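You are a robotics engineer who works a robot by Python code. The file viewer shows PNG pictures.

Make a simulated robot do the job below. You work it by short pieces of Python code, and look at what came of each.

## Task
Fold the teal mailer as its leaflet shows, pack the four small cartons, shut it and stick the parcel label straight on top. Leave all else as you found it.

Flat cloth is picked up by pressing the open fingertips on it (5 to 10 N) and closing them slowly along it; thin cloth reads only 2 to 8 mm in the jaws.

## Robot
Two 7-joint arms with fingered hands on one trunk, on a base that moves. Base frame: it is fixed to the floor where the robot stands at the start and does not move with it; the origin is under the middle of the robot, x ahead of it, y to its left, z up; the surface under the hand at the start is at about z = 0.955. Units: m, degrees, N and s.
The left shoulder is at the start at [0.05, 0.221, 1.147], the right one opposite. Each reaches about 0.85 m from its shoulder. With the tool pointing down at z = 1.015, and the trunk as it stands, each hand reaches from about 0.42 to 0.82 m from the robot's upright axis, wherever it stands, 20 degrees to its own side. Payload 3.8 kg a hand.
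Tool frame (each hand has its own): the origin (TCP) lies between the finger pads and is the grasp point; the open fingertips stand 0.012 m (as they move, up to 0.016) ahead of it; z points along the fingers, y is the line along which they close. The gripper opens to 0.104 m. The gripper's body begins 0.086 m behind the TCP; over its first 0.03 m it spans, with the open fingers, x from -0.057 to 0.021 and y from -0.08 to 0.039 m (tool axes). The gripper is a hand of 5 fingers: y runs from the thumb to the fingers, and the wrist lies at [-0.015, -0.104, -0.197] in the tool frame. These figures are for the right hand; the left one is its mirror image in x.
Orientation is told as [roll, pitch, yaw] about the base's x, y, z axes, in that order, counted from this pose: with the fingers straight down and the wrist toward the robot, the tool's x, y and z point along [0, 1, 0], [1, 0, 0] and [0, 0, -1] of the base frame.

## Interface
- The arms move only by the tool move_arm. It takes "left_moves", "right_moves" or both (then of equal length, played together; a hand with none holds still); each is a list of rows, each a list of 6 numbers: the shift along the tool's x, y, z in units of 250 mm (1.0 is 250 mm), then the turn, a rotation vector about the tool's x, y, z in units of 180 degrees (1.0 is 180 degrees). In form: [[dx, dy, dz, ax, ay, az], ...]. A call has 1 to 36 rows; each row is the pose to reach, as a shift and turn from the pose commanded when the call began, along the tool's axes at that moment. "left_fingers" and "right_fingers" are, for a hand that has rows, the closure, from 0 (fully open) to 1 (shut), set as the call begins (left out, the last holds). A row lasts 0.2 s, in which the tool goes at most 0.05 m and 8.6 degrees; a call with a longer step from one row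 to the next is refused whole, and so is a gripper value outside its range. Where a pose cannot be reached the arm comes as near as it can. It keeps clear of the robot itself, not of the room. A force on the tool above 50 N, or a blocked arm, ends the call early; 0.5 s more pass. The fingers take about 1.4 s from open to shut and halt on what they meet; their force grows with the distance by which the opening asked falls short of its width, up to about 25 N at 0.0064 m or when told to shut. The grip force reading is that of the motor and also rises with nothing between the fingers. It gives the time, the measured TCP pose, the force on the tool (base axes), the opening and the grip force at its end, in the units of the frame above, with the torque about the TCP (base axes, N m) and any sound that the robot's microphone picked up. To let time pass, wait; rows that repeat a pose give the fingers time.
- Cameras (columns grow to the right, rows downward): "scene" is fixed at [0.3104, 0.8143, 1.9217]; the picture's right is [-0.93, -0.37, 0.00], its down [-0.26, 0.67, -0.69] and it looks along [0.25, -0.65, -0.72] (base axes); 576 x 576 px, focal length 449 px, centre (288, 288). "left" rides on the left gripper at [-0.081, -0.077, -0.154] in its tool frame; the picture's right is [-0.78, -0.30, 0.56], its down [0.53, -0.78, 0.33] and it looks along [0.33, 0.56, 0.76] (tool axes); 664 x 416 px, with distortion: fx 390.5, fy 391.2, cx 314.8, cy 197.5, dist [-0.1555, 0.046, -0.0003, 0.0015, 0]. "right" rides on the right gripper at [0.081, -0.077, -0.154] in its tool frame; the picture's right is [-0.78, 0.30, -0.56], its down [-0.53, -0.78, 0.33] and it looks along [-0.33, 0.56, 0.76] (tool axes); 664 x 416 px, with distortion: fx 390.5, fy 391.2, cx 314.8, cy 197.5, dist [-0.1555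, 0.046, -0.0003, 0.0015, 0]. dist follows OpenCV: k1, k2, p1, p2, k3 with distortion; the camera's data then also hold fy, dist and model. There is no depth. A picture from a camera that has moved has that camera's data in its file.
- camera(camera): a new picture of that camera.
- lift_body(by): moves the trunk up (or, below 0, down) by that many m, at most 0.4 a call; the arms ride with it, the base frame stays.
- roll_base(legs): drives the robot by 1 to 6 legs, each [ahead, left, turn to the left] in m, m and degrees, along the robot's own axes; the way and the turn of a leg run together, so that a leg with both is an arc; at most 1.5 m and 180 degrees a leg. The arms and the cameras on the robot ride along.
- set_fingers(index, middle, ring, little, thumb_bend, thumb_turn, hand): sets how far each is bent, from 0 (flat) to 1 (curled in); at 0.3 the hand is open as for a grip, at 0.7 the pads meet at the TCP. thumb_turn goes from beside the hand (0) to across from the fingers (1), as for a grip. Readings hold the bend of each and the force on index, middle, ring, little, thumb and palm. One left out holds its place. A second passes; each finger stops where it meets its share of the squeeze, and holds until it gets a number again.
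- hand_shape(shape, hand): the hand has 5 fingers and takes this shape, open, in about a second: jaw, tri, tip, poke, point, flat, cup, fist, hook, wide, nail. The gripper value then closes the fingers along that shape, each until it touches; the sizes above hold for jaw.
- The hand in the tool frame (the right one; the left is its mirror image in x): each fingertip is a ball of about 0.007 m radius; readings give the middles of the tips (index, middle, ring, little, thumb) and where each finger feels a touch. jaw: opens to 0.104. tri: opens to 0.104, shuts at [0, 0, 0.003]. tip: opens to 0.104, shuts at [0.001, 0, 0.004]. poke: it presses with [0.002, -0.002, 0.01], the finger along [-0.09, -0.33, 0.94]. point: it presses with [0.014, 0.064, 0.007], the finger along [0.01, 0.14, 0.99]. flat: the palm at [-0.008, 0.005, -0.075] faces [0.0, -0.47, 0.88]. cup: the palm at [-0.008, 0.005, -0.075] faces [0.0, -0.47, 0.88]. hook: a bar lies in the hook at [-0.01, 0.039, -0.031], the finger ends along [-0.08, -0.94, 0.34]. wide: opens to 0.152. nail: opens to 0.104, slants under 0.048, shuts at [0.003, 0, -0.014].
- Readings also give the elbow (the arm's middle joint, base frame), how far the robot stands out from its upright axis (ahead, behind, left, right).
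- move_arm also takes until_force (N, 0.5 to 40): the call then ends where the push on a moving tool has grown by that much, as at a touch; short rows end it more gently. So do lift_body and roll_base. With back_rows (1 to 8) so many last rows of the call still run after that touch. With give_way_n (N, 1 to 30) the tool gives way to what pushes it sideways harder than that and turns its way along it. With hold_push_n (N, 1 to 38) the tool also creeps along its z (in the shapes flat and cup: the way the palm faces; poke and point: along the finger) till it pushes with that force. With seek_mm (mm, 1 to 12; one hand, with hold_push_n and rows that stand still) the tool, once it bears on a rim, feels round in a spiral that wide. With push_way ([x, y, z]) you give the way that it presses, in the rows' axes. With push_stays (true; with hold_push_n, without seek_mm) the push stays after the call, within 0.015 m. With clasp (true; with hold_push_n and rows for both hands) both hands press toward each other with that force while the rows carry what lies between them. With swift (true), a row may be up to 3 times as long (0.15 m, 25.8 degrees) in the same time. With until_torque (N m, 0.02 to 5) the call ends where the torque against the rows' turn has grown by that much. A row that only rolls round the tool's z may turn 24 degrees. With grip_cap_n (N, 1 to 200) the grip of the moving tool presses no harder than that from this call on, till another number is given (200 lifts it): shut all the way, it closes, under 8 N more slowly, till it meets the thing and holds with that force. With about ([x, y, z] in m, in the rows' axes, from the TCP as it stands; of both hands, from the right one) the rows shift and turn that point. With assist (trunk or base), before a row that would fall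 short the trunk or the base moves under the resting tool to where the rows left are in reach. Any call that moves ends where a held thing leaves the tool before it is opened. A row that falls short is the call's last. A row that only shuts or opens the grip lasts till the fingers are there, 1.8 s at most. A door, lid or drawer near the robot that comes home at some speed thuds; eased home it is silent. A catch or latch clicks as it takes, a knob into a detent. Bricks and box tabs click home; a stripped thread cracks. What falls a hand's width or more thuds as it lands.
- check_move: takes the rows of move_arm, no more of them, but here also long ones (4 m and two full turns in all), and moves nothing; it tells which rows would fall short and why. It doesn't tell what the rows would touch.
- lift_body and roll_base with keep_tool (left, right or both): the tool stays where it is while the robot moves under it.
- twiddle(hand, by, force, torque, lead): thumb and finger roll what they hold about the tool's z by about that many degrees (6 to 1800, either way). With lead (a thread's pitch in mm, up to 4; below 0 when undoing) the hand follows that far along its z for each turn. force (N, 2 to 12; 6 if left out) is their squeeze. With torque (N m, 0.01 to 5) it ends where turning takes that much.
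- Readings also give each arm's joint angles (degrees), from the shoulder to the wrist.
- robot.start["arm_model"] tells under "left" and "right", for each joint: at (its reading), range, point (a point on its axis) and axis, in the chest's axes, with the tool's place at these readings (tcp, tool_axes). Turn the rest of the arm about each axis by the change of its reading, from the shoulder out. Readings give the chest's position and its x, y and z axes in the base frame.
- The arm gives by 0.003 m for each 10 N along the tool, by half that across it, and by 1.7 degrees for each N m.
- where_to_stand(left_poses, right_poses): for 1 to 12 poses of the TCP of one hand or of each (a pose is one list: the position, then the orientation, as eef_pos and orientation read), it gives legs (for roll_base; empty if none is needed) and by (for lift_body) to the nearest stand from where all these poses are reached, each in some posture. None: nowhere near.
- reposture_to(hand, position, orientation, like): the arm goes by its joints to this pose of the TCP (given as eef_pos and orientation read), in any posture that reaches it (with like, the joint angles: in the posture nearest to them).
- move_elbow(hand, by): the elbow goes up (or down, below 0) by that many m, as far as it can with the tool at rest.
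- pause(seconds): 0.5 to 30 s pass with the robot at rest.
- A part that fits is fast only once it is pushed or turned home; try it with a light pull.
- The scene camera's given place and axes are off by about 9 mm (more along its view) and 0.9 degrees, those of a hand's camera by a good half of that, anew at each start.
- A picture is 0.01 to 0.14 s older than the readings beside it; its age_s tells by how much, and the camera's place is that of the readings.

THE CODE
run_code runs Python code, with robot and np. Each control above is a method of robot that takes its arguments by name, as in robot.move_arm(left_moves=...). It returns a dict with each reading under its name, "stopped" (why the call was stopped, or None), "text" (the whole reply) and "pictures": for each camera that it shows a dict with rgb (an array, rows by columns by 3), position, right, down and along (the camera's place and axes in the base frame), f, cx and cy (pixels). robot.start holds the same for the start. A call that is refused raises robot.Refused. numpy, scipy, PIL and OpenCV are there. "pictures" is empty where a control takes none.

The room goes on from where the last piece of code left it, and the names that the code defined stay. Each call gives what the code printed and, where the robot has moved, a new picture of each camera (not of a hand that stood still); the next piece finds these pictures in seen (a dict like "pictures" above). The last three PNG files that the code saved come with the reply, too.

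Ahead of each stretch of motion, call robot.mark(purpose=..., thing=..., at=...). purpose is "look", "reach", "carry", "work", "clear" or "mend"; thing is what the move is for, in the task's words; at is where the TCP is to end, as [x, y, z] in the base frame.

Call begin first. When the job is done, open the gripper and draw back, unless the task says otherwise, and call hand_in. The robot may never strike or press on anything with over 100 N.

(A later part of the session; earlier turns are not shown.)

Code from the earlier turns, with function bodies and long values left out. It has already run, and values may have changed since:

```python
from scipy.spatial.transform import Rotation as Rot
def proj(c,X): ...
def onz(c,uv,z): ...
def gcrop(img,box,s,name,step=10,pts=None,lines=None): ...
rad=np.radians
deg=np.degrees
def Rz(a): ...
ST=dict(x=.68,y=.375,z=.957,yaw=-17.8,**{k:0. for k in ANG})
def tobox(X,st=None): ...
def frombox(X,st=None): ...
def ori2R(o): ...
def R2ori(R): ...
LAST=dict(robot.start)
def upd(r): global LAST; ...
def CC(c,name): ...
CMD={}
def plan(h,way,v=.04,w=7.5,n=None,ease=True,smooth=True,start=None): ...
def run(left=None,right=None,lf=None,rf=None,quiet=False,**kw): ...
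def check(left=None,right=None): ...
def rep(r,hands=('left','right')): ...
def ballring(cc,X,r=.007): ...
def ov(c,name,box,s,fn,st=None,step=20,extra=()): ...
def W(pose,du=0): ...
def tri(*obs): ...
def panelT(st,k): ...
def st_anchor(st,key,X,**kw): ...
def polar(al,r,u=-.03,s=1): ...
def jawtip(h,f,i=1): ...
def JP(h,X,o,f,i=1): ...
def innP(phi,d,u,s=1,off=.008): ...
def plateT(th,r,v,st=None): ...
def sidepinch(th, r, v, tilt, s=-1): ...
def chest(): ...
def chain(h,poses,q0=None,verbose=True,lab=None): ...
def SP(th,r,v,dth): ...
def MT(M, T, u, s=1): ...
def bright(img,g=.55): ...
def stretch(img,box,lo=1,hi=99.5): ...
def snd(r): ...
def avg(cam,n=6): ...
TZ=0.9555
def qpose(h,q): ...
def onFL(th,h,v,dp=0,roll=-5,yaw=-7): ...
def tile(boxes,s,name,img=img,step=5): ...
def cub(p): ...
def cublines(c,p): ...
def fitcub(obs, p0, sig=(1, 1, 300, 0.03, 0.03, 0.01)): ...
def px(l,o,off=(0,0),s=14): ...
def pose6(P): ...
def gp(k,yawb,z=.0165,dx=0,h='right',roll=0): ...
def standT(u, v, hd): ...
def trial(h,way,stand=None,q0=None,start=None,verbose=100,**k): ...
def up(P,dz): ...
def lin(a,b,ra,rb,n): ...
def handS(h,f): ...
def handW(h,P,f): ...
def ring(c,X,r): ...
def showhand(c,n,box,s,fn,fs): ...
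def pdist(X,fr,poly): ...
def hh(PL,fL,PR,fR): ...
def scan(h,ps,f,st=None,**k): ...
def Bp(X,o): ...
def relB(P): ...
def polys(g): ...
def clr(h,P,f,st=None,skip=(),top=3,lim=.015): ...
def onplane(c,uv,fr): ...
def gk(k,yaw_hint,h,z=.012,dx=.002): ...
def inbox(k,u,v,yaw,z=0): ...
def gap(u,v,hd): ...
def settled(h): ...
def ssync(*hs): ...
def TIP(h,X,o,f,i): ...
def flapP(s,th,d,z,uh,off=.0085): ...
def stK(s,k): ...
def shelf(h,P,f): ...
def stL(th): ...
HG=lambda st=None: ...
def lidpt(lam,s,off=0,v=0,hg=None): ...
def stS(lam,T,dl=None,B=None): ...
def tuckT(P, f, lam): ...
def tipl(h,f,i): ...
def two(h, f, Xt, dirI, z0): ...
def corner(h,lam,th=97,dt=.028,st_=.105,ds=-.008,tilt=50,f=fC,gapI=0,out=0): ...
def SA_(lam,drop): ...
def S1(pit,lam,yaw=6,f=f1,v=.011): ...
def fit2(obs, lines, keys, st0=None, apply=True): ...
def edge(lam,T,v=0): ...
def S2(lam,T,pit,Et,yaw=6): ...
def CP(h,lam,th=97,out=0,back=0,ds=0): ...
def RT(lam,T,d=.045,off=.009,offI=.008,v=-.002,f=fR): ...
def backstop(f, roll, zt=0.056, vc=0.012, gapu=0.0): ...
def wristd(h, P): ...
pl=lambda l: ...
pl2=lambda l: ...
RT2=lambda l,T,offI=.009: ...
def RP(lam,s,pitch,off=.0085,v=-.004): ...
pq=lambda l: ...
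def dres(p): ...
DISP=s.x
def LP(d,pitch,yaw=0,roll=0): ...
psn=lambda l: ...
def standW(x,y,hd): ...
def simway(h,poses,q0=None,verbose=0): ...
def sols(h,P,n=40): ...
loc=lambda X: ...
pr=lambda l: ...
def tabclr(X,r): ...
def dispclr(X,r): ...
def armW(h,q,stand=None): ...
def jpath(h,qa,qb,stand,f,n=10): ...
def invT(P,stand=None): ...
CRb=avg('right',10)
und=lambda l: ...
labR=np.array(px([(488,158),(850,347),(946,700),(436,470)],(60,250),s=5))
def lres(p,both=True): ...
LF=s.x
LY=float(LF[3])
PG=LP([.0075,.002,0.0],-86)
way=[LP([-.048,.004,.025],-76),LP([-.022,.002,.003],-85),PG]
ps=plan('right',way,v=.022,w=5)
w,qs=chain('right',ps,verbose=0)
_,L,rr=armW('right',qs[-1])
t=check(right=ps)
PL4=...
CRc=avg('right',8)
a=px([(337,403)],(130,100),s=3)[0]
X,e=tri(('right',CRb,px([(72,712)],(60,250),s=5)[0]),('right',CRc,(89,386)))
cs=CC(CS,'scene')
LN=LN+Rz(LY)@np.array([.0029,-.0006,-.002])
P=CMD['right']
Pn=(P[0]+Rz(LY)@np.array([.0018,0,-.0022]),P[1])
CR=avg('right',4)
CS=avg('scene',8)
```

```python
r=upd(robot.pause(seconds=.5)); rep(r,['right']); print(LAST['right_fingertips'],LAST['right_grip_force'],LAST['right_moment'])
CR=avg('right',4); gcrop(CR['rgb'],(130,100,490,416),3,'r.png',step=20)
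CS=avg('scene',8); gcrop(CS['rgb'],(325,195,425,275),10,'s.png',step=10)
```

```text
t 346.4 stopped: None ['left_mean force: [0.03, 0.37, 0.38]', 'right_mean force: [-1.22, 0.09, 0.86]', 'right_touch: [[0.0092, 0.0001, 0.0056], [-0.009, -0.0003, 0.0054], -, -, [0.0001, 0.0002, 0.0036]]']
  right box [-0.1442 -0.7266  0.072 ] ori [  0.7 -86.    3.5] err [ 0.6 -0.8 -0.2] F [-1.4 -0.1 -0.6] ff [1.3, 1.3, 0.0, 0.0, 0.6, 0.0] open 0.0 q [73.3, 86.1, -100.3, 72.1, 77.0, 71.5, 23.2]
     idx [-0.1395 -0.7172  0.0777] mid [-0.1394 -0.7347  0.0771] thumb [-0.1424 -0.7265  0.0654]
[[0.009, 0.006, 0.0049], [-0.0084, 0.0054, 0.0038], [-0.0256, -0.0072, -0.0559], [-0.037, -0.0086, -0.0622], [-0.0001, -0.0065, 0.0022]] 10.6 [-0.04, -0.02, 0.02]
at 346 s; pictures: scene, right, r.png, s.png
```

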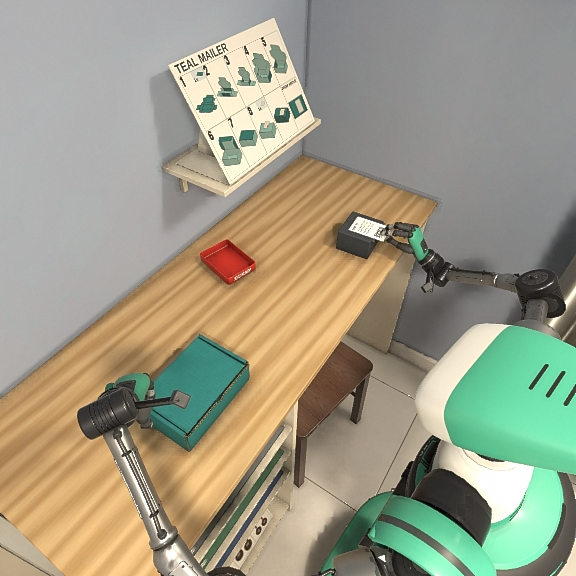

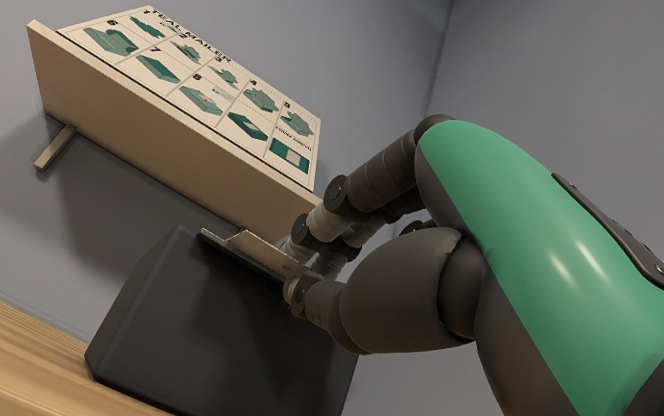

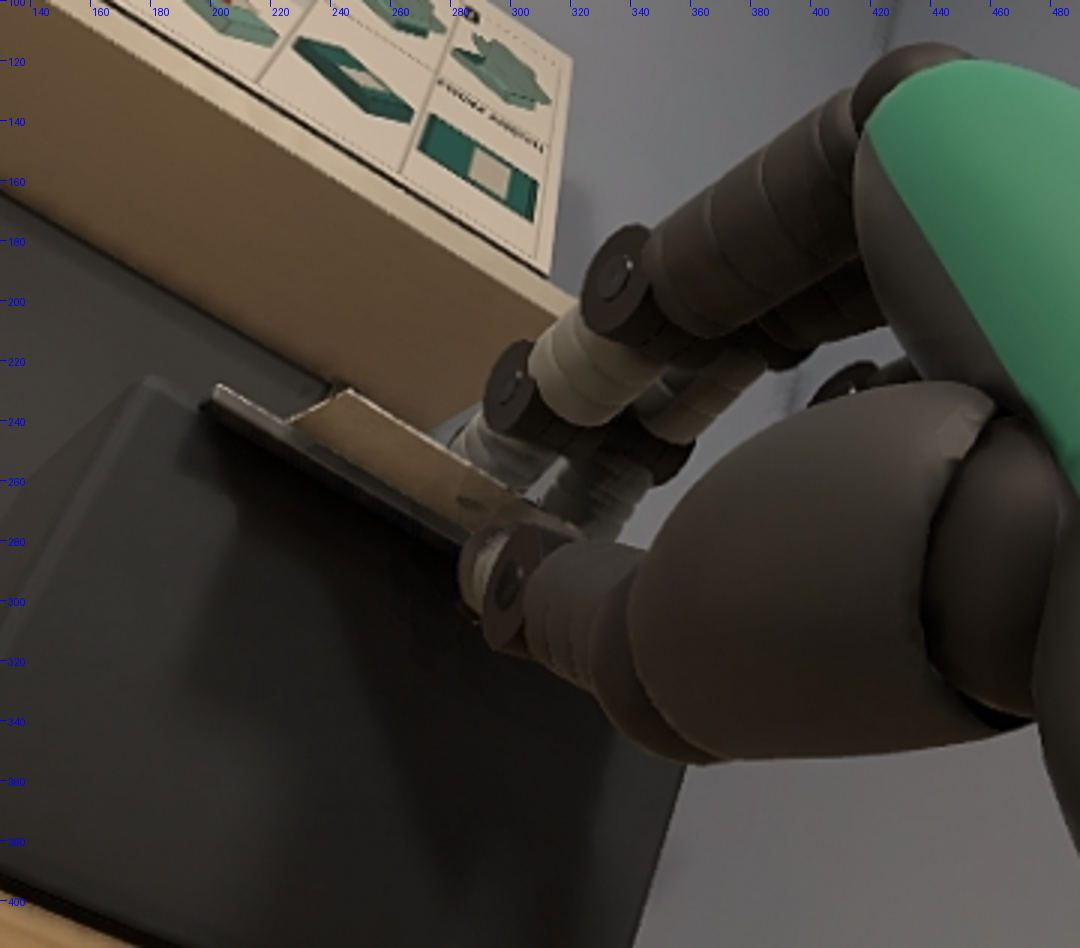

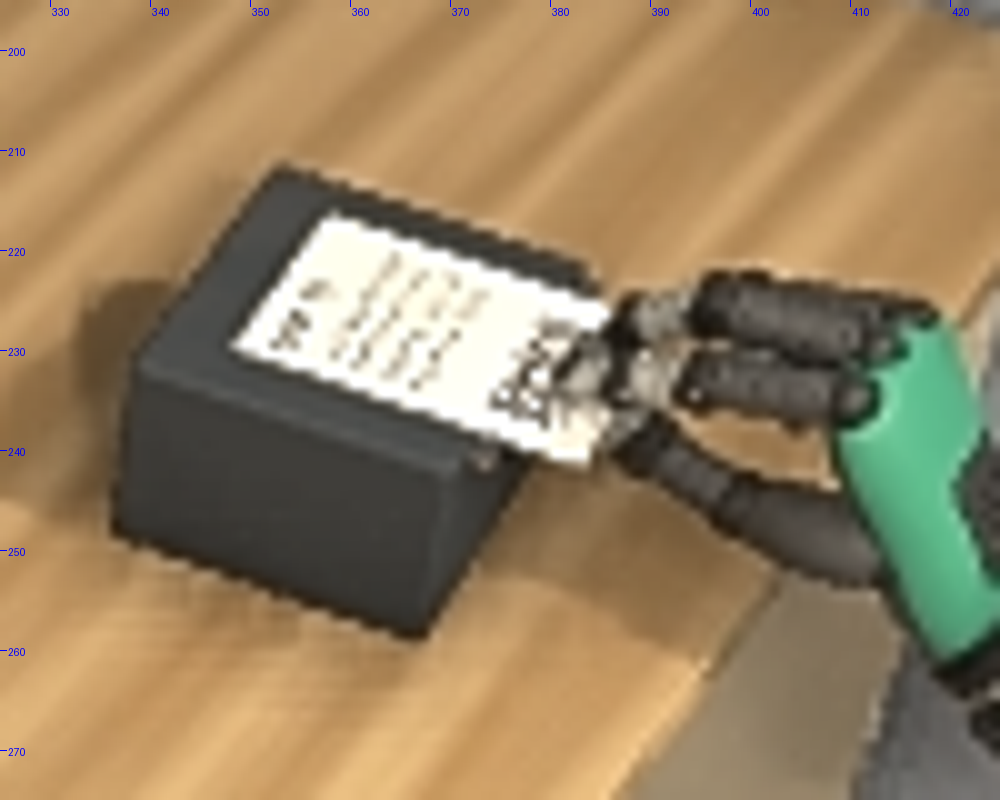

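```python
P=CMD['right']; FE=LN+Rz(LY)@np.array([.115,0,0]); ax=Rz(LY)@np.array([0,1.,0])
def arc(a,dz=0,k=.7):
    Rr=Rot.from_rotvec(ax*rad(a)).as_matrix(); Rk=Rot.from_rotvec(ax*rad(a*k)).as_matrix(); return (FE+Rr@(P[0]-FE)+[0,0,dz],Rk@P[1])
ps=[P]+[arc(a) for a in (1,2.5,4.5,7,9.5,12,14.5,17)]+[arc(18.5,.004),arc(19.5,.012),arc(20,.022),arc(20,.030)]
print([((p[0]-LN)@Rz(LY)).round(3).tolist() for p in ps],R2ori(ps[-1][1]))
t=check(right=ps)
if 'every row' in t:
    robot.mark(purpose='carry',thing='parcel label (peel it off the dispenser)',at=ps[-1][0].tolist())
    r=run(right=ps,until_force=6); print(LAST['right_fingertips'],LAST['right_grip_force'],LAST['right_moment'])
    CR=avg('right',4); gcrop(CR['rgb'],(60,100,490,416),2.5,'r.png',step=20)
    CS=avg('scene',8); gcrop(CS['rgb'],(325,180,425,275),10,'s.png',step=10)
```

```text
[[0.006, 0.003, -0.0], [0.006, 0.003, 0.002], [0.006, 0.003, 0.005], [0.007, 0.003, 0.008], [0.007, 0.003, 0.013], [0.008, 0.003, 0.018], [0.009, 0.003, 0.022], [0.01, 0.003, 0.027], [0.011, 0.003, 0.032], [0.012, 0.003, 0.038], [0.013, 0.003, 0.048], [0.013, 0.003, 0.059], [0.013, 0.003, 0.067]] [ 4.45277655e-14 -7.20000000e+01 -7.21580512e+00]
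check: every row is in reach
right fingertips at the last pose, as now bent (base frame): [[0.424, -0.293, 1.101], [0.421, -0.311, 1.101], [0.358, -0.319, 1.107], [0.351, -0.33, 1.108], [0.417, -0.301, 1.089]]
t 350.2 stopped: None ['right_touch: [[0.0098, -0.0011, 0.0037], [-0.0077, -0.0007, 0.003], -, -, [-0.0002, -0.0008, 0.0033]]', "right joints allow a turn about the tool's z of: [60.0, -270.0]"]
  right box [-0.1379 -0.7247  0.1385] ori [ -0.3 -72.4   4.5] err [ 0.4  0.6 -0.9] F [ 0.  -0.2 -0.1] ff [5.6, 5.0, 0.0, 0.0, 10.5, 0.0] open 0.0 q [79.2, 98.3, -88.3, 84.9, 60.7, 43.0, 34.1]
     idx [-0.1333 -0.7154  0.1411] mid [-0.1324 -0.7326  0.1414] thumb [-0.1381 -0.725   0.1321]
[[0.0089, 0.0041, 0.0042], [-0.0083, 0.0042, 0.0038], [-0.0247, -0.0041, -0.0652], [-0.037, -0.0054, -0.0708], [-0.0003, -0.0062, 0.0018]] 11.7 [-0.04, 0.02, -0.02]
at 350 s; pictures: scene, right, r.png, s.png
```

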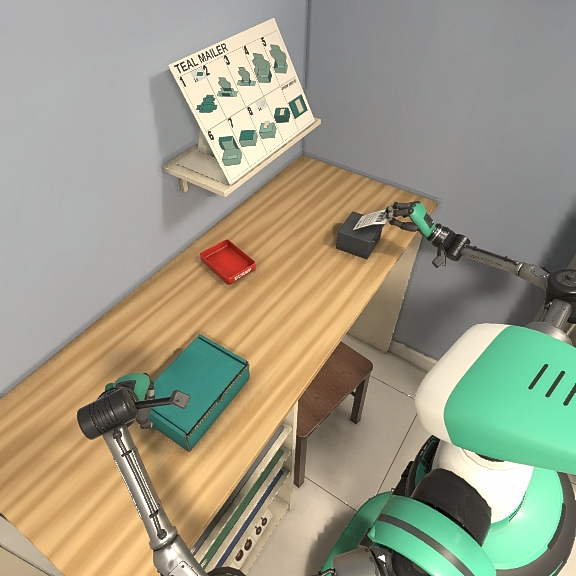

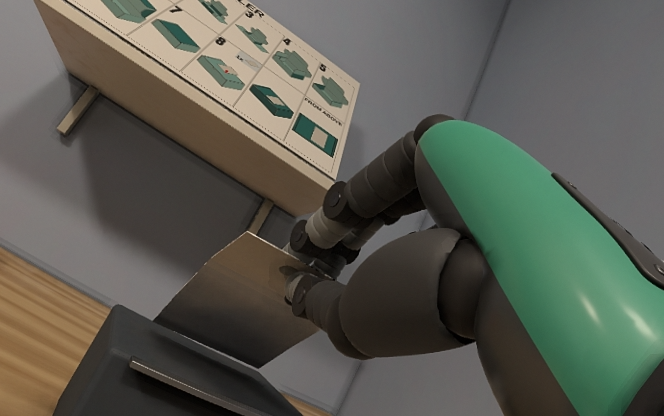

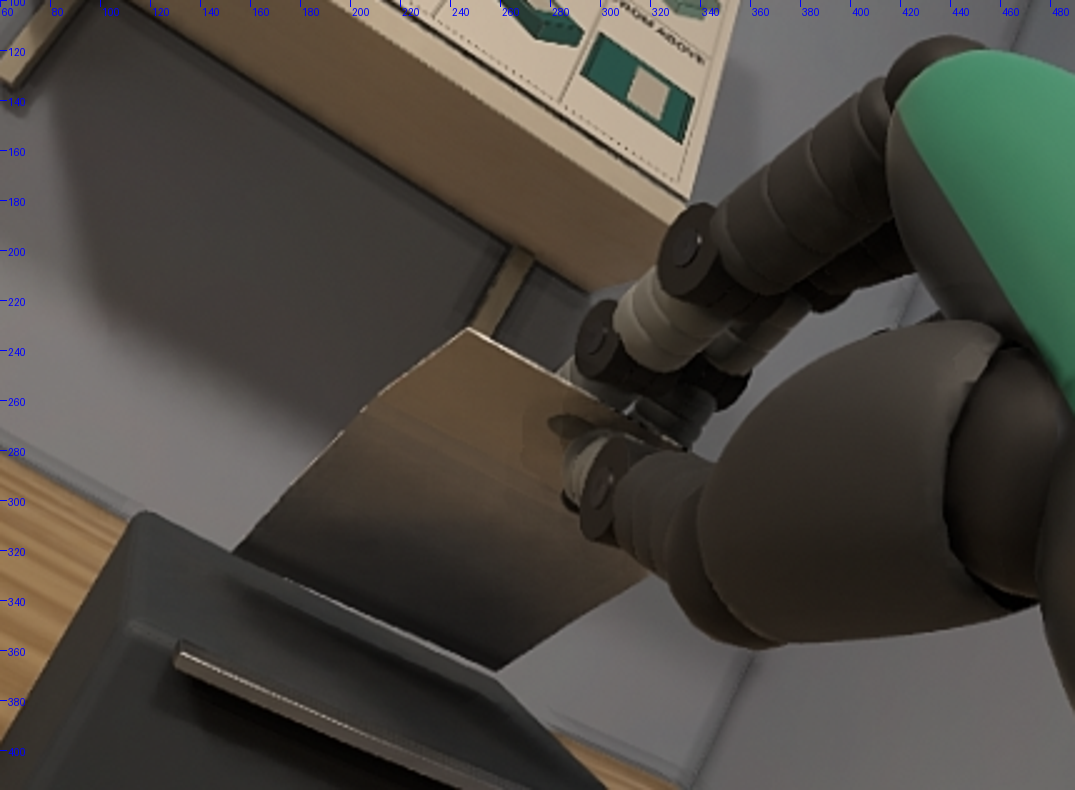

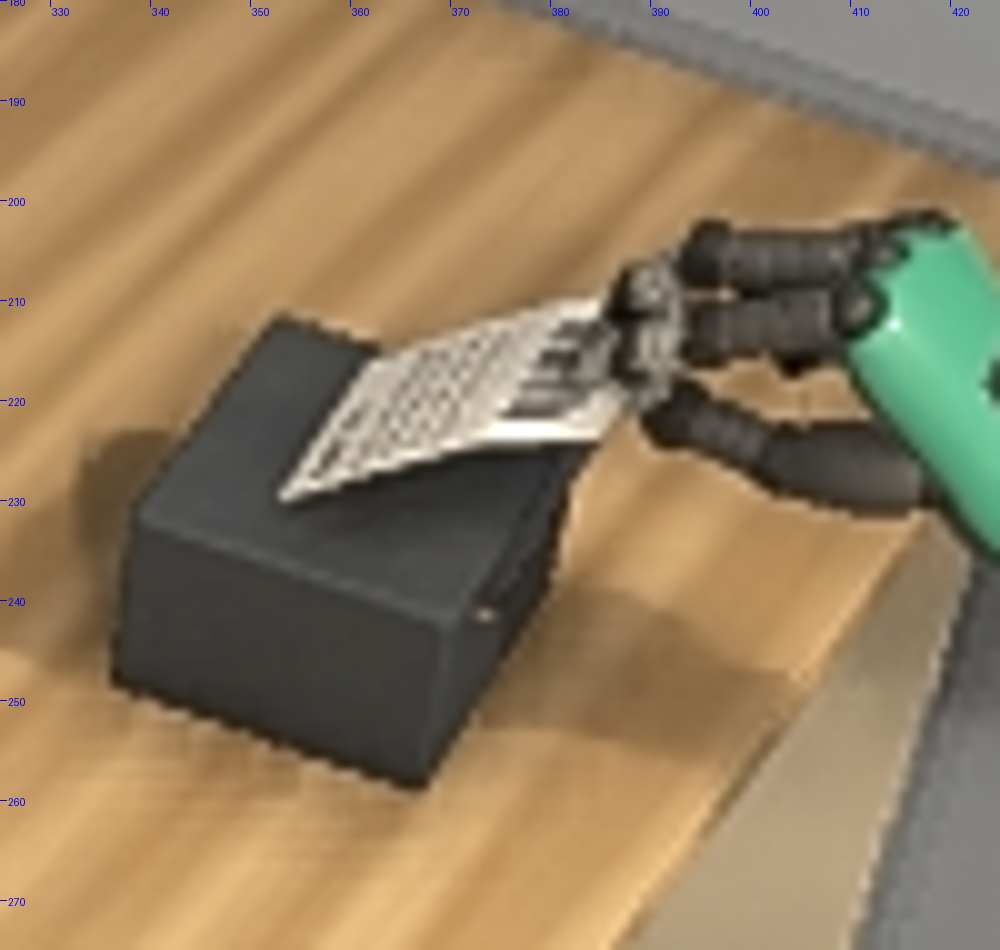

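```python
CRd=avg('right',8); CSd=avg('scene',12)
pr=lambda l:px(l,(60,100),s=2.5); psn=lambda l:px(l,(325,180),s=10)
Pq=settled('right')
for nm,a,b in (('far L',(233,551),(277,499)),('far R',(497,672),(369,360)),('near L',(468,328),(599,439)),('kink L',(385,392),(505,440))):
    X,e=tri(('right',CRd,pr([a])[0]),('scene',CSd,psn([b])[0])); print(nm,'label frame',((X-LN)@Rz(LY)).round(4),'tool',((X-Pq[0])@Pq[1]).round(4),round(e,4))
print(((Pq[0]-LN)@Rz(LY)).round(4))
gcrop(bright(CRd['rgb']),(130,210,350,390),5,'r.png',step=10)
```

```text
far L label frame [0.0981 0.0399 0.0066] tool [ 0.0368 -0.0321  0.099 ] 0.0008
far R label frame [ 0.0988 -0.0363  0.0083] tool [-0.0394 -0.0301  0.0996] 0.0002
near L label frame [0.003  0.0407 0.0676] tool [ 0.037  -0.0027 -0.0101] 0.0005
kink L label frame [0.0311 0.0404 0.0547] tool [ 0.0368 -0.0065  0.0206] 0.0006
[0.0132 0.0036 0.0672]
at 350 s; pictures: r.png
```

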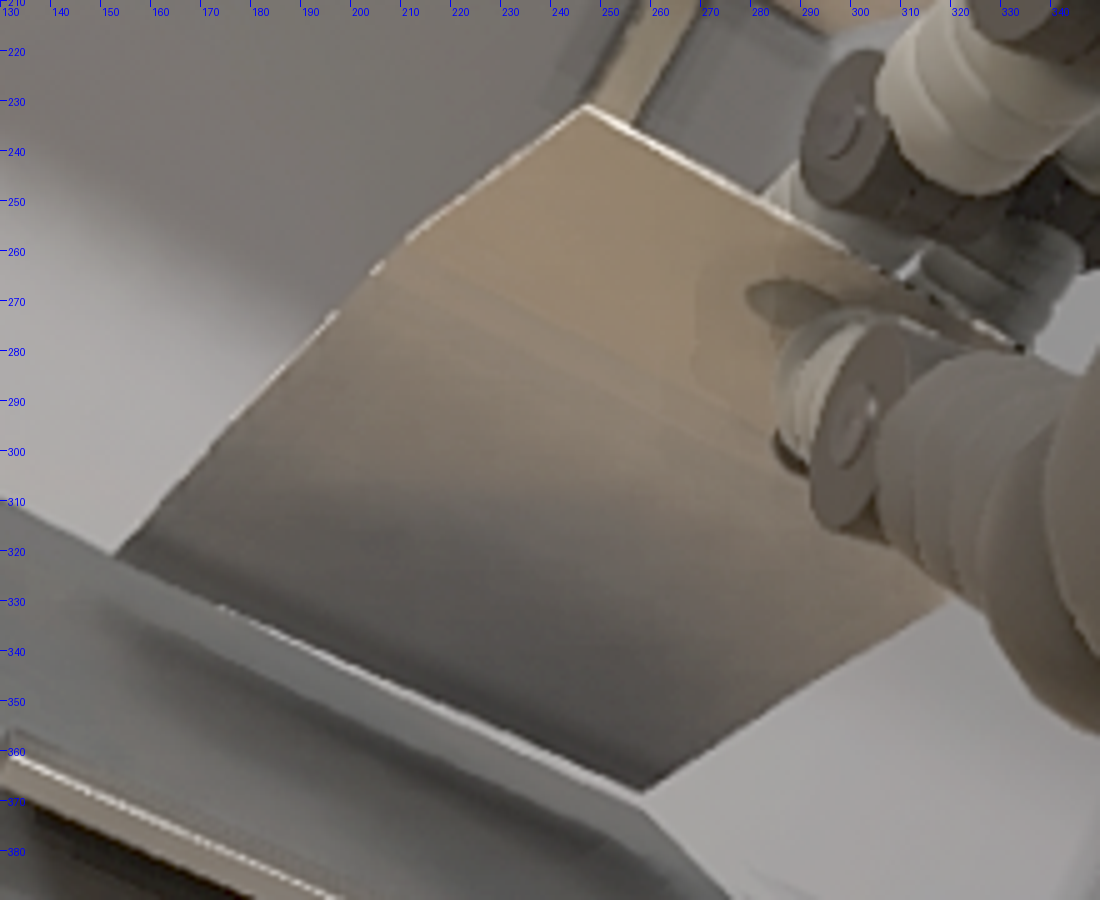

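```python
FARt=np.array([-.0013,-.031,.0993]); NEARt=np.array([-.001,-.002,-.0101])
VT=-.0195; UF=.0580
lidz=lambda u: .0728+ (u-.0)*.022      # lid top
RB=ori2R((0,-72,0))
def far_at(dz): return W((np.array([UF,VT,lidz(UF)+dz])-RB@FARt,RB))
PH=far_at(.022); print(relB(PH))
oL=(0,6,-45); PLh=Bp([.040,.010,.150],oL); PLp=Bp([.036,VT,lidz(.045)+.011],oL)
PLow=Bp([-.0425,VT+.0013,.108],(0,-72,0))
print('hh',hh(PLh,.9,PH,1),hh(PLp,.9,PLow,1),clr('right',PLow,1,stS(91.3,88)),clr('right',PLow,.85,stS(91.3,88)),clr('left',PLp,.9,stS(91.3,88),top=5))
ssync('left')
way=[LP([.02,.06,.105],-72),LP([.08,.27,.125],-72,-3),Bp([-.062,-.13,.175],(0,-72,0)),PH]
pr_=plan('right',way,v=.04,w=7); n=len(pr_); pl_=plan('left',[PLh],n=8); pl_=[CMD['left']]*(n-len(pl_))+pl_
w,qs=chain('right',pr_,verbose=0); print(w,n)
for P,Q,q in zip(pr_,pl_,qs):
    _,L,rr=armW('right',q); fe=P[0]+P[1]@FARt; print(q.round(0),tobox(P[0]).round(3),'far edge',tobox(fe).round(3),'disp %.3f'%dispclr(fe[None],np.array([0.]))[0],'arm-table %.3f'%tabclr(L,rr).min(),'hh %.3f'%hh(Q,.8,P,1))
check(left=pl_,right=pr_)
```

```text
(array([-0.02686039, -0.0182    ,  0.15624414]), array([ 1.29899468e-16, -7.20000000e+01,  1.63720260e-16]))
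hh 0.043295506116792115 0.03430259089812412 [('F:th', 9), ('T:th', 13), ('lid:th', 13)] [('F:th', 5), ('T:th', 9), ('lid:th', 9)] [('lid:tip1', -3), ('lid:tip0', -2), ('lid:tip2', 1), ('lid:tip4', 1), ('lid:f1', 4)]
left settled-CMD [-1.9  1.1  1.7] meas-CMD [-0.7  0.5  1.4]
9.011352922938207e-16 20
[ 75. 100. -83.  89.  62.  40.  33.] [-0.138 -0.711  0.152] far edge [-0.053 -0.705  0.092] disp 0.018 arm-table 0.157 hh 0.783
[ 74. 103. -79.  97.  68.  35.  27.] [-0.136 -0.679  0.174] far edge [-0.052 -0.674  0.114] disp 0.040 arm-table 0.169 hh 0.747
[ 74. 104. -77. 105.  78.  32.  16.] [-0.132 -0.641  0.182] far edge [-0.047 -0.637  0.122] disp 0.055 arm-table 0.171 hh 0.708
[ 75. 104. -76. 111.  90.  30.   1.] [-0.125 -0.604  0.188] far edge [-0.04  -0.6    0.128] disp 0.082 arm-table 0.170 hh 0.667
[ 74. 102. -74. 117. 104.  29. -14.] [-0.116 -0.567  0.192] far edge [-0.031 -0.564  0.132] disp 0.114 arm-table 0.167 hh 0.627
[ 72.  99. -71. 121. 118.  31. -30.] [-0.107 -0.529  0.195] far edge [-0.022 -0.527  0.135] disp 0.147 arm-table 0.163 hh 0.588
[ 69.  95. -66. 125. 130.  34. -44.] [-0.098 -0.491  0.197] far edge [-0.013 -0.49   0.137] disp 0.181 arm-table 0.159 hh 0.548
[ 67.  90. -64. 128. 139.  38. -57.] [-0.092 -0.453  0.197] far edge [-0.007 -0.453  0.137] disp 0.217 arm-table 0.155 hh 0.509
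[ 67.  84. -63. 130. 145.  43. -67.] [-0.087 -0.415  0.197] far edge [-0.002 -0.415  0.137] disp 0.253 arm-table 0.152 hh 0.473
[ 69.  77. -65. 132. 149.  49. -75.] [-0.084 -0.376  0.196] far edge [ 0.001 -0.376  0.136] disp 0.290 arm-table 0.149 hh 0.437
[ 69.  70. -65. 132. 150.  54. -81.] [-0.081 -0.338  0.194] far edge [ 0.004 -0.338  0.133] disp 0.328 arm-table 0.146 hh 0.402
[ 67.  61. -64. 132. 151.  59. -88.] [-0.079 -0.299  0.191] far edge [ 0.006 -0.3    0.131] disp 0.365 arm-table 0.143 hh 0.368
[ 64.  52. -62. 131. 149.  63. -95.] [-0.077 -0.261  0.188] far edge [ 0.008 -0.261  0.128] disp 0.402 arm-table 0.139 hh 0.328
[  59.   41.  -58.  128.  146.   65. -103.] [-0.074 -0.223  0.184] far edge [ 0.011 -0.223  0.124] disp 0.440 arm-table 0.134 hh 0.286
[  54.   30.  -56.  124.  141.   65. -110.] [-0.07  -0.184  0.181] far edge [ 0.015 -0.185  0.121] disp 0.478 arm-table 0.129 hh 0.235
[  51.   20.  -55.  119.  136.   64. -114.] [-0.065 -0.146  0.177] far edge [ 0.02  -0.147  0.117] disp 0.515 arm-table 0.121 hh 0.184
[  50.   12.  -56.  113.  132.   63. -116.] [-0.057 -0.109  0.172] far edge [ 0.028 -0.11   0.112] disp 0.553 arm-table 0.111 hh 0.136
[  51.    5.  -57.  106.  127.   62. -115.] [-0.046 -0.072  0.166] far edge [ 0.039 -0.073  0.106] disp 0.590 arm-table 0.101 hh 0.095
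[  52.   -1.  -59.   97.  124.   61. -112.] [-0.034 -0.036  0.16 ] far edge [ 0.051 -0.037  0.1  ] disp 0.626 arm-table 0.090 hh 0.063
[  54.   -4.  -60.   93.  122.   61. -110.] [-0.027 -0.018  0.156] far edge [ 0.058 -0.019  0.096] disp 0.644 arm-table 0.085 hh 0.043
check: every row is in reach
left fingertips at the last pose, as now bent (base frame): [[0.746, 0.362, 1.1], [0.76, 0.371, 1.1], [0.775, 0.379, 1.104], [0.788, 0.385, 1.116], [0.726, 0.403, 1.106]]
right fingertips at the last pose, as now bent (base frame): [[0.674, 0.377, 1.116], [0.671, 0.361, 1.116], [0.6, 0.358, 1.129], [0.592, 0.347, 1.13], [0.667, 0.369, 1.106]]
at 350 s; pictures: scene
```

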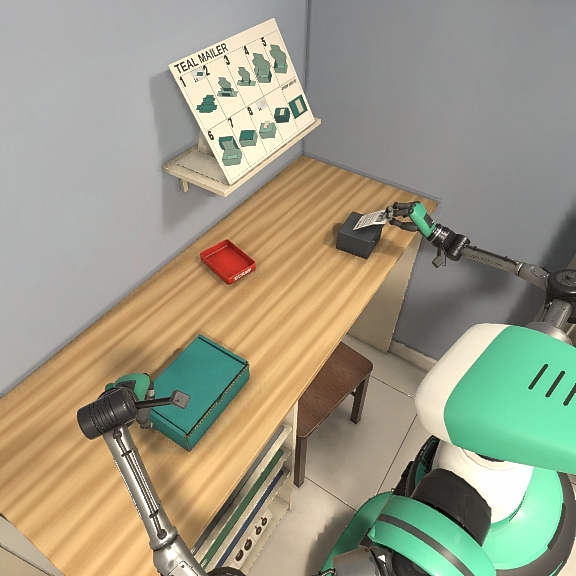

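```python
PLh=Bp([.032,.035,.150],oL)
pl_=plan('left',[PLh],n=8); pl_=[CMD['left']]*(n-len(pl_))+pl_
robot.mark(purpose='carry',thing='parcel label',at=PH[0].tolist())
r=run(left=pl_,right=pr_,lf=.9)
CS=avg('scene',8); CL=avg('left',6); CR=avg('right',6); s_=stS(91.3,88)
def labpts(P): 
    return np.array([P[0]+P[1]@(v_+np.array([s*.038,0,0])) for v_,s in ((FARt,1),(FARt,-1),(NEARt,-1),(NEARt,1),(FARt,1))])
TG=np.array([frombox([u,VT+s*.038,lidz(u)]) for u,s in ((UF,1),(UF,-1),(UF-.115,-1),(UF-.115,1),(UF,1))])
Pq=settled('right')
ov(CS,'scene',(110,310,290,470),6,'s.png',s_,step=10,extra=[(labpts(Pq),(0,0,255,255)),(TG,(255,255,0,255))]); ov(CL,'left',(0,0,664,416),2,'l.png',s_,extra=[(labpts(Pq),(0,0,255,255)),(TG,(255,255,0,255))]); ov(CR,'right',(0,0,664,416),2,'r.png',s_,extra=[(labpts(Pq),(0,0,255,255)),(TG,(255,255,0,255))])
```

```text
t 354.8 stopped: None ['right_touch: [[0.008, -0.0014, 0.0042], [-0.0079, 0.0002, 0.0024], -, -, [-0.0005, -0.0003, 0.003]]', "left joints allow a turn about the tool's z of: [30.0, -120.0]", "right joints allow a turn about the tool's z of: [90.0, -40.0]"]
  left box [0.0306 0.0355 0.1484] ori [ -0.1   6.2 -44.7] err [-1.4  0.5 -1.6] F [ 0.4 -1.1  1. ] ff [0.0, 0.1, 0.0, 0.0, 0.0, 0.0] open 0.01 q [98.8, 31.3, -55.4, 58.3, 79.1, -89.7, -15.0]
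     idx [0.034  0.023  0.1439] mid [0.0471 0.0354 0.1431] thumb [0.0213 0.0447 0.1462]
  right box [-0.0264 -0.0204  0.1545] ori [ -0.3 -71.9   0.6] err [ 0.5 -2.2 -1.7] F [-0.3 -0.3  0.4] ff [6.1, 4.8, 0.0, 0.0, 10.6, 0.1] open 0.0 q [83.9, 5.3, -87.7, 93.5, 146.9, 81.8, -89.2]
     idx [-0.0217 -0.0122  0.156 ] mid [-0.0214 -0.0287  0.1573] thumb [-0.0266 -0.021   0.1478]
Traceback (most recent call last):
  File "code250", line 11, in <module>
    ov(CS,'scene',(110,310,290,470),6,'s.png',s_,step=10,extra=[(labpts(Pq),(0,0,255,255)),(TG,(255,255,0,255))]); ov(CL,'left',(0,0,664,416),2,'l.png',s_,extra=[(labpts(Pq),(0,0,255,255)),(TG,(255,255,0,255))]); ov(CR,'right',(0,0,664,416),2,'r.png',s_,extra=[(labpts(Pq),(0,0,255,255)),(TG,(255,255,0,255))])
    ~~^^^^^^^^^^^^^^^^^^^^^^^^^^^^^^^^^^^^^^^^^^^^^^^^^^^^^^^^^^^^^^^^^^^^^^^^^^^^^^^^^^^^^^^^^^^^^^^^^^^^^^^^^^^
  File "code14", line 8, in ov
    cc=CC(c,name); overlay(c,name,box,s,fn,st,[ballring(cc,X) for h in('left','right') for X in tips(h)]+list(extra),step)
                   ~~~~~~~^^^^^^^^^^^^^^^^^^^^^^^^^^^^^^^^^^^^^^^^^^^^^^^^^^^^^^^^^^^^^^^^^^^^^^^^^^^^^^^^^^^^^^^^^^^^^^^^
  File "code11", line 10, in overlay
    for e in extra: ls.append((proj(cc,e),(255,255,0,230)))
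                               ~~~~^^^^^^
  File "code2", line 6, in proj
    X=np.atleast_2d(np.array(X,float));
                    ~~~~~~~~^^^^^^^^^
ValueError: setting an array element with a sequence. The requested array has an inhomogeneous shape after 1 dimensions. The detected shape was (2,) + inhomogeneous part.
at 355 s; pictures: scene, right, left
```

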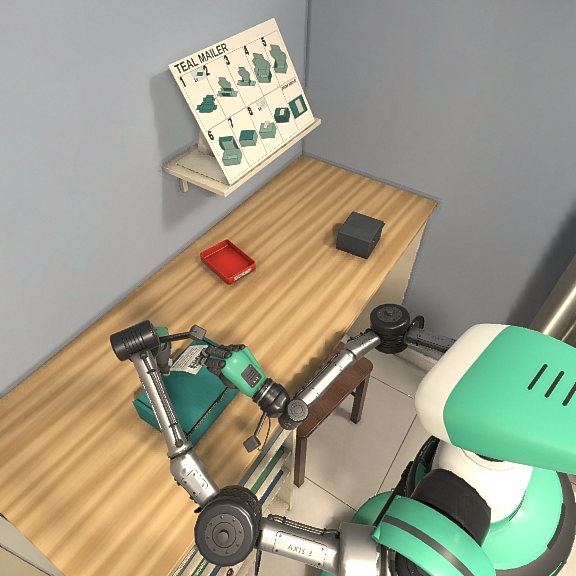

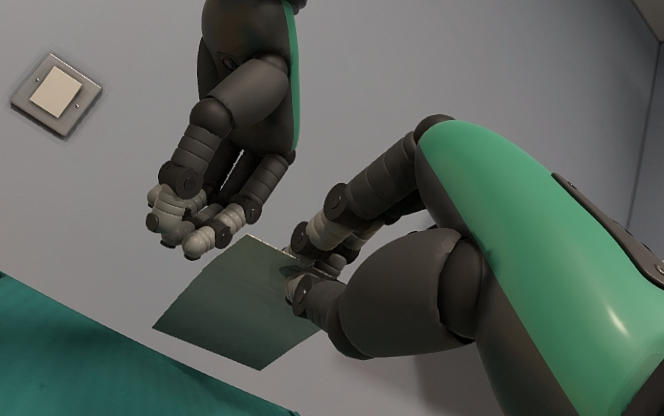

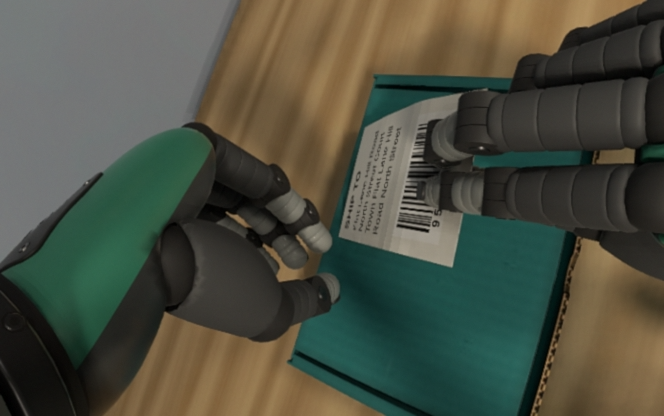

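```python
CS=avg('scene',8); CL=avg('left',8); CR=avg('right',8); Pq=settled('right')
ov(CL,'left',(270,50,630,416),3.2,'l.png',s_,extra=[labpts(Pq),TG]); ov(CR,'right',(0,200,380,416),3,'r.png',s_,extra=[labpts(Pq),TG])
gcrop(bright(CL['rgb']),(270,50,630,416),3.2,'l2.png',step=20)
```

```text
at 355 s; pictures: l.png, r.png, l2.png
```

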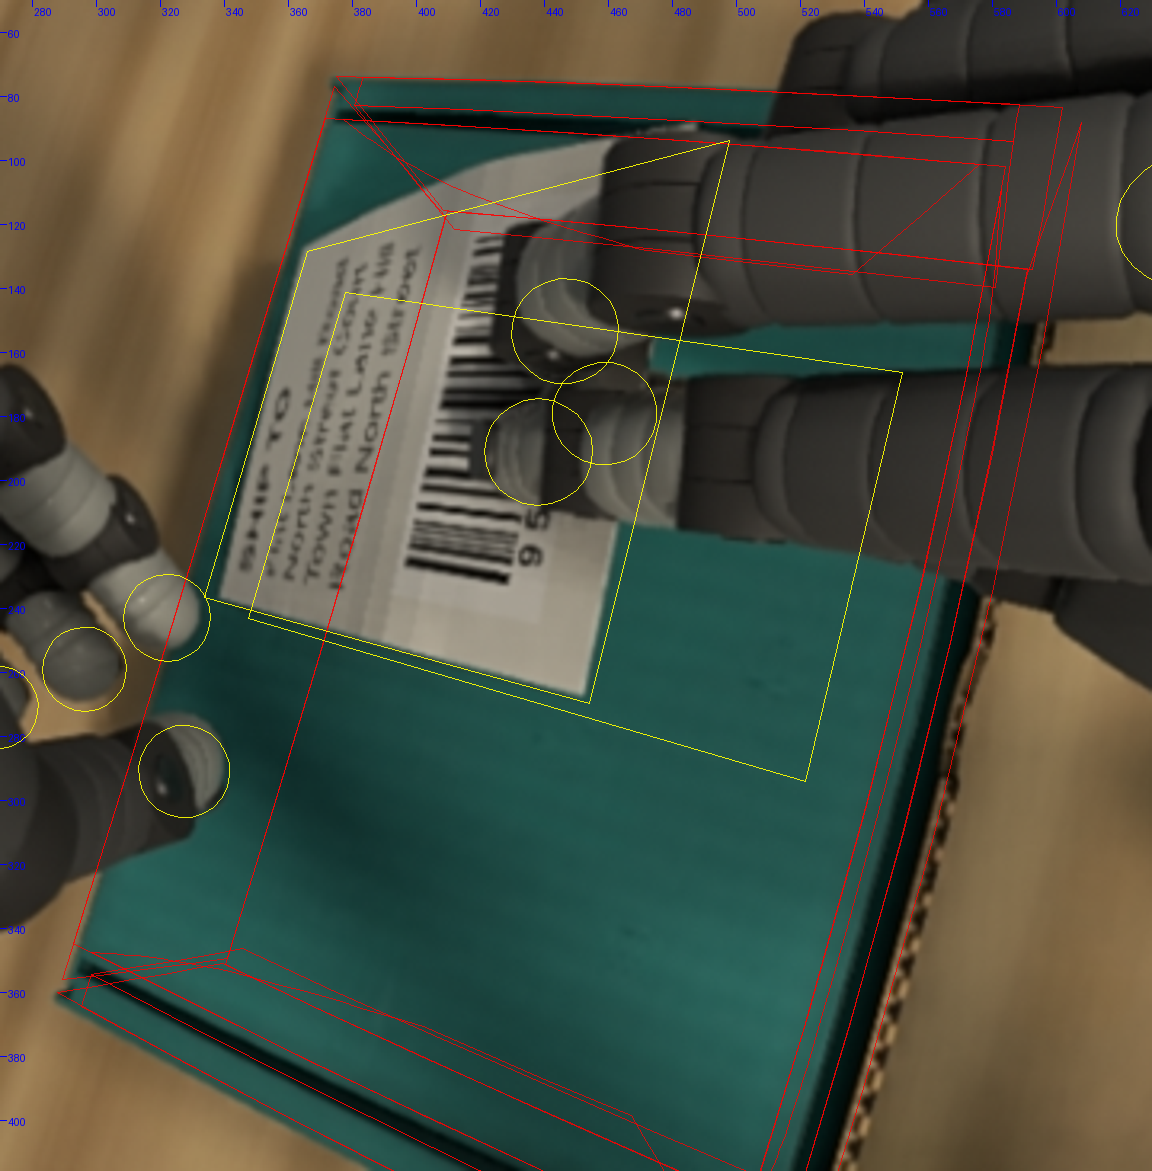

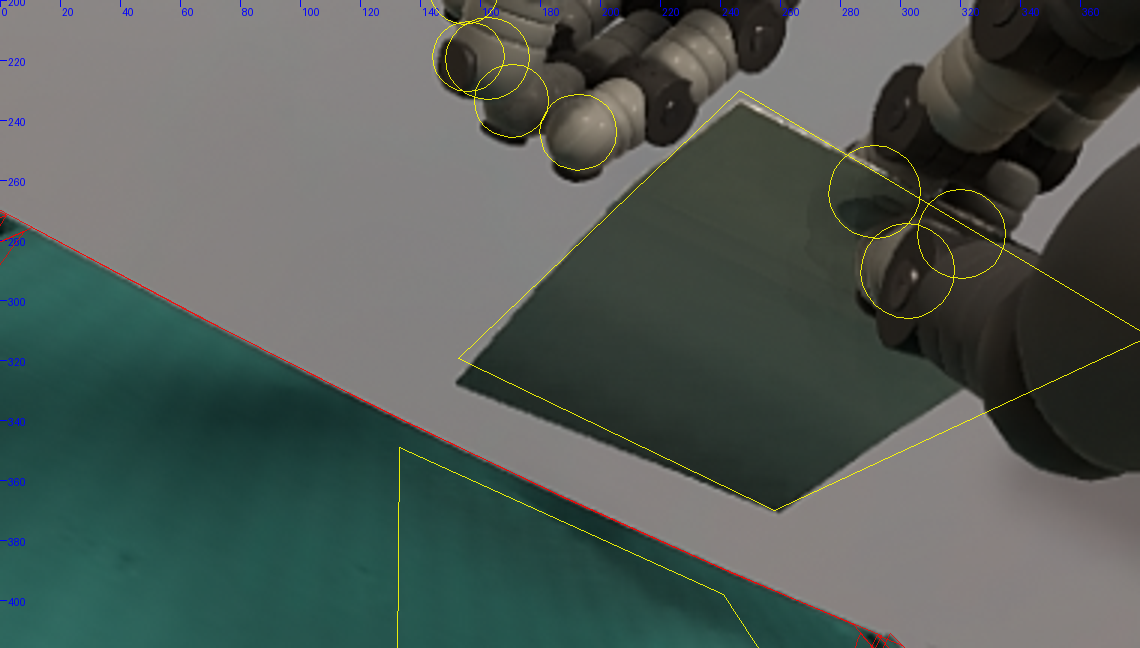

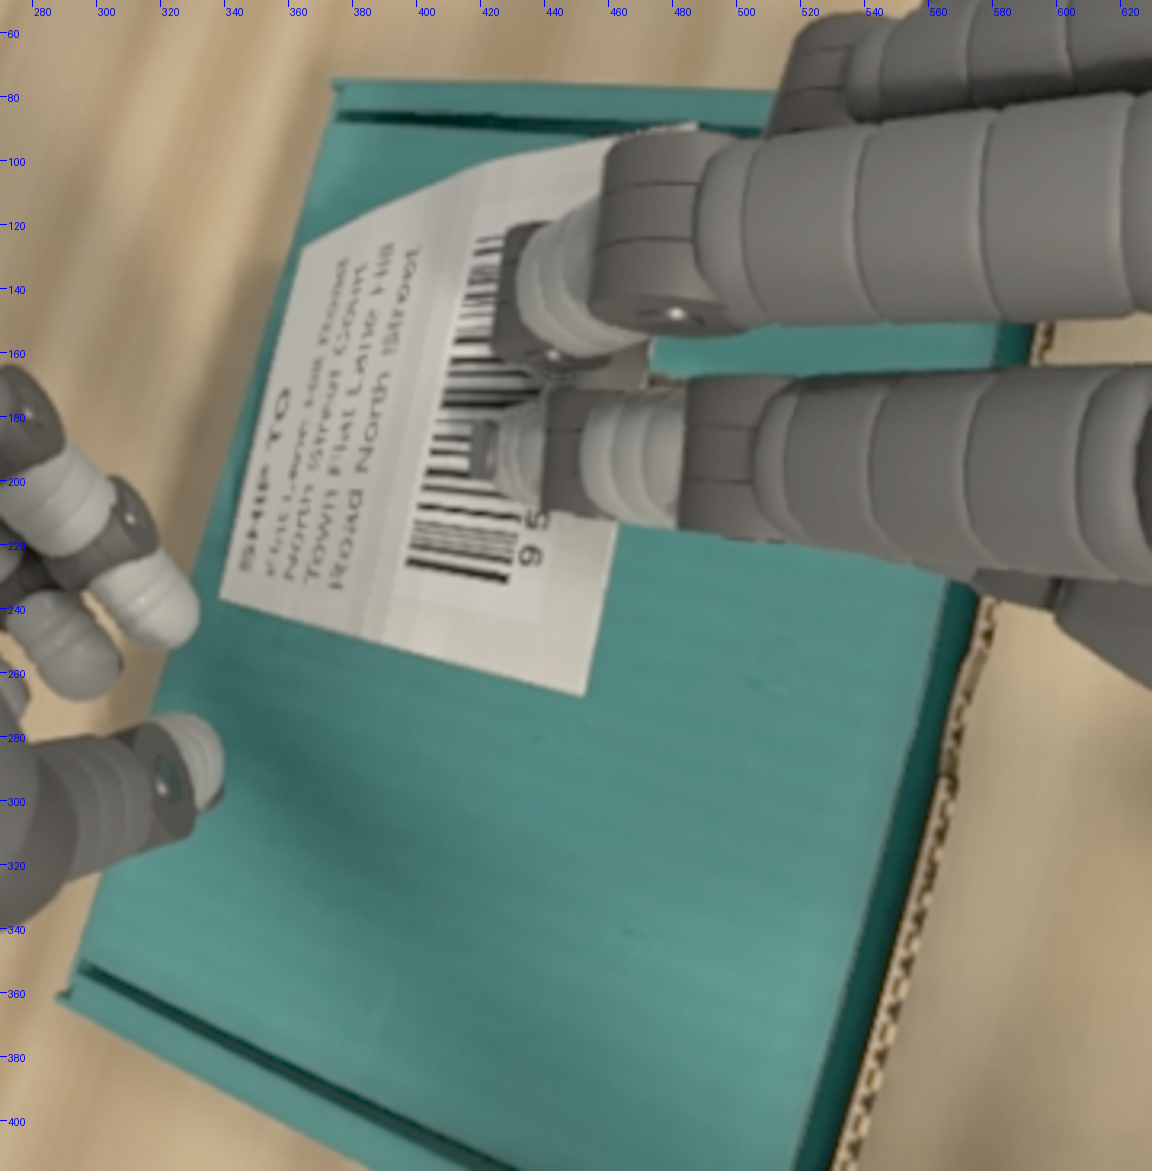

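```python
pl=lambda l:px(l,(270,50),s=3.2); pr=lambda l:px(l,(0,200),s=3)
Q={}
for nm,a,b in (('farL',(218,598),(455,383)),('farR',(302,247),(779,513)),('nearL',(585,697),(740,102))):
    X,e=tri(('left',CL,pl([a])[0]),('right',CR,pr([b])[0])); Q[nm]=X; print(nm,tobox(X).round(4),'tool',((X-Pq[0])@Pq[1]).round(4),round(e,4))
e=tobox(Q['farL'])-tobox(Q['farR']); print('far edge len %.4f yaw %.1f roll %.1f'%(np.linalg.norm(e),deg(np.arctan2(-e[0],e[1])),deg(np.arcsin(e[2]/np.linalg.norm(e)))))
g=tobox(Q['farL'])-tobox(Q['nearL']); print('left edge chord %.4f yaw %.1f'%(np.linalg.norm(g),deg(np.arctan2(g[1],g[0]))), 'angle between',deg(np.arccos(e@g/np.linalg.norm(e)/np.linalg.norm(g))))
cl=CC(CL,'left')
A=tobox(onz(cl,pl([(333,125),(83,962)]),ST['z']+.075)); print('lid back edge',A.round(4),deg(np.arctan2(-(A[1]-A[0])[0],(A[1]-A[0])[1])))
A=tobox(onz(cl,pl([(1006,325),(790,1165)]),ST['z']+.071)); print('lid front edge',A.round(4),deg(np.arctan2(-(A[1]-A[0])[0],(A[1]-A[0])[1])))
A=tobox(onz(cl,pl([(340,121),(600,134)]),ST['z']+.074)); print('lid right edge',A.round(4),deg(np.arctan2((A[0]-A[1])[1],(A[0]-A[1])[0])))
A=tobox(onz(cl,pl([(83,962),(520,1168)]),ST['z']+.074)); print('lid left edge',A.round(4),deg(np.arctan2((A[0]-A[1])[1],(A[0]-A[1])[0])))
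A=tobox(onz(cl,pl([(585,697),(697,123)]),Q['nearL'][2])); print('near edge if level',A.round(4))
print(relB(Pq),relB(CMD['right']),relB(settled('left')),relB(CMD['left']))
```

```text
farL [0.0574 0.0159 0.0901] tool [ 0.0355 -0.0354  0.1001] 0.0005
farR [ 0.0598 -0.0602  0.0944] tool [-0.0407 -0.0308  0.101 ] 0.0005
nearL [-0.0357  0.0168  0.1551] tool [ 0.0362 -0.0028 -0.0088] 0.0002
far edge len 0.0763 yaw 1.8 roll -3.2
left edge chord 0.1136 yaw -0.5 angle between 90.05643233148653
lid back edge [[ 0.0732 -0.0981  0.075 ]
 [ 0.0721  0.1024  0.075 ]] 0.3283856904278411
lid front edge [[-0.0724 -0.0693  0.071 ]
 [-0.0716  0.0815  0.071 ]] -0.30746153022368755
lid right edge [[ 0.0723 -0.0997  0.074 ]
 [ 0.0097 -0.0996  0.074 ]] -0.10767489482021432
lid left edge [[ 0.0727  0.1027  0.074 ]
 [-0.0295  0.1006  0.074 ]] 1.218453054106364
near edge if level [[-0.0357  0.017   0.1551]
 [-0.0315 -0.0613  0.1551]]
(array([-0.02649804, -0.01935879,  0.15510782]), array([ -0.64078881, -71.75115267,   0.64758301])) (array([-0.02686039, -0.0182    ,  0.15624414]), array([ 1.90278724e-14, -7.20000000e+01, -1.59161270e-14])) (array([0.03232201, 0.0342687 , 0.15035841]), array([  0.16144381,   6.17325502, -44.7417071 ])) (array([0.032, 0.035, 0.15 ]), array([  0.,   6., -45.]))
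at 355 s; pictures: none, as the robot has not moved
```

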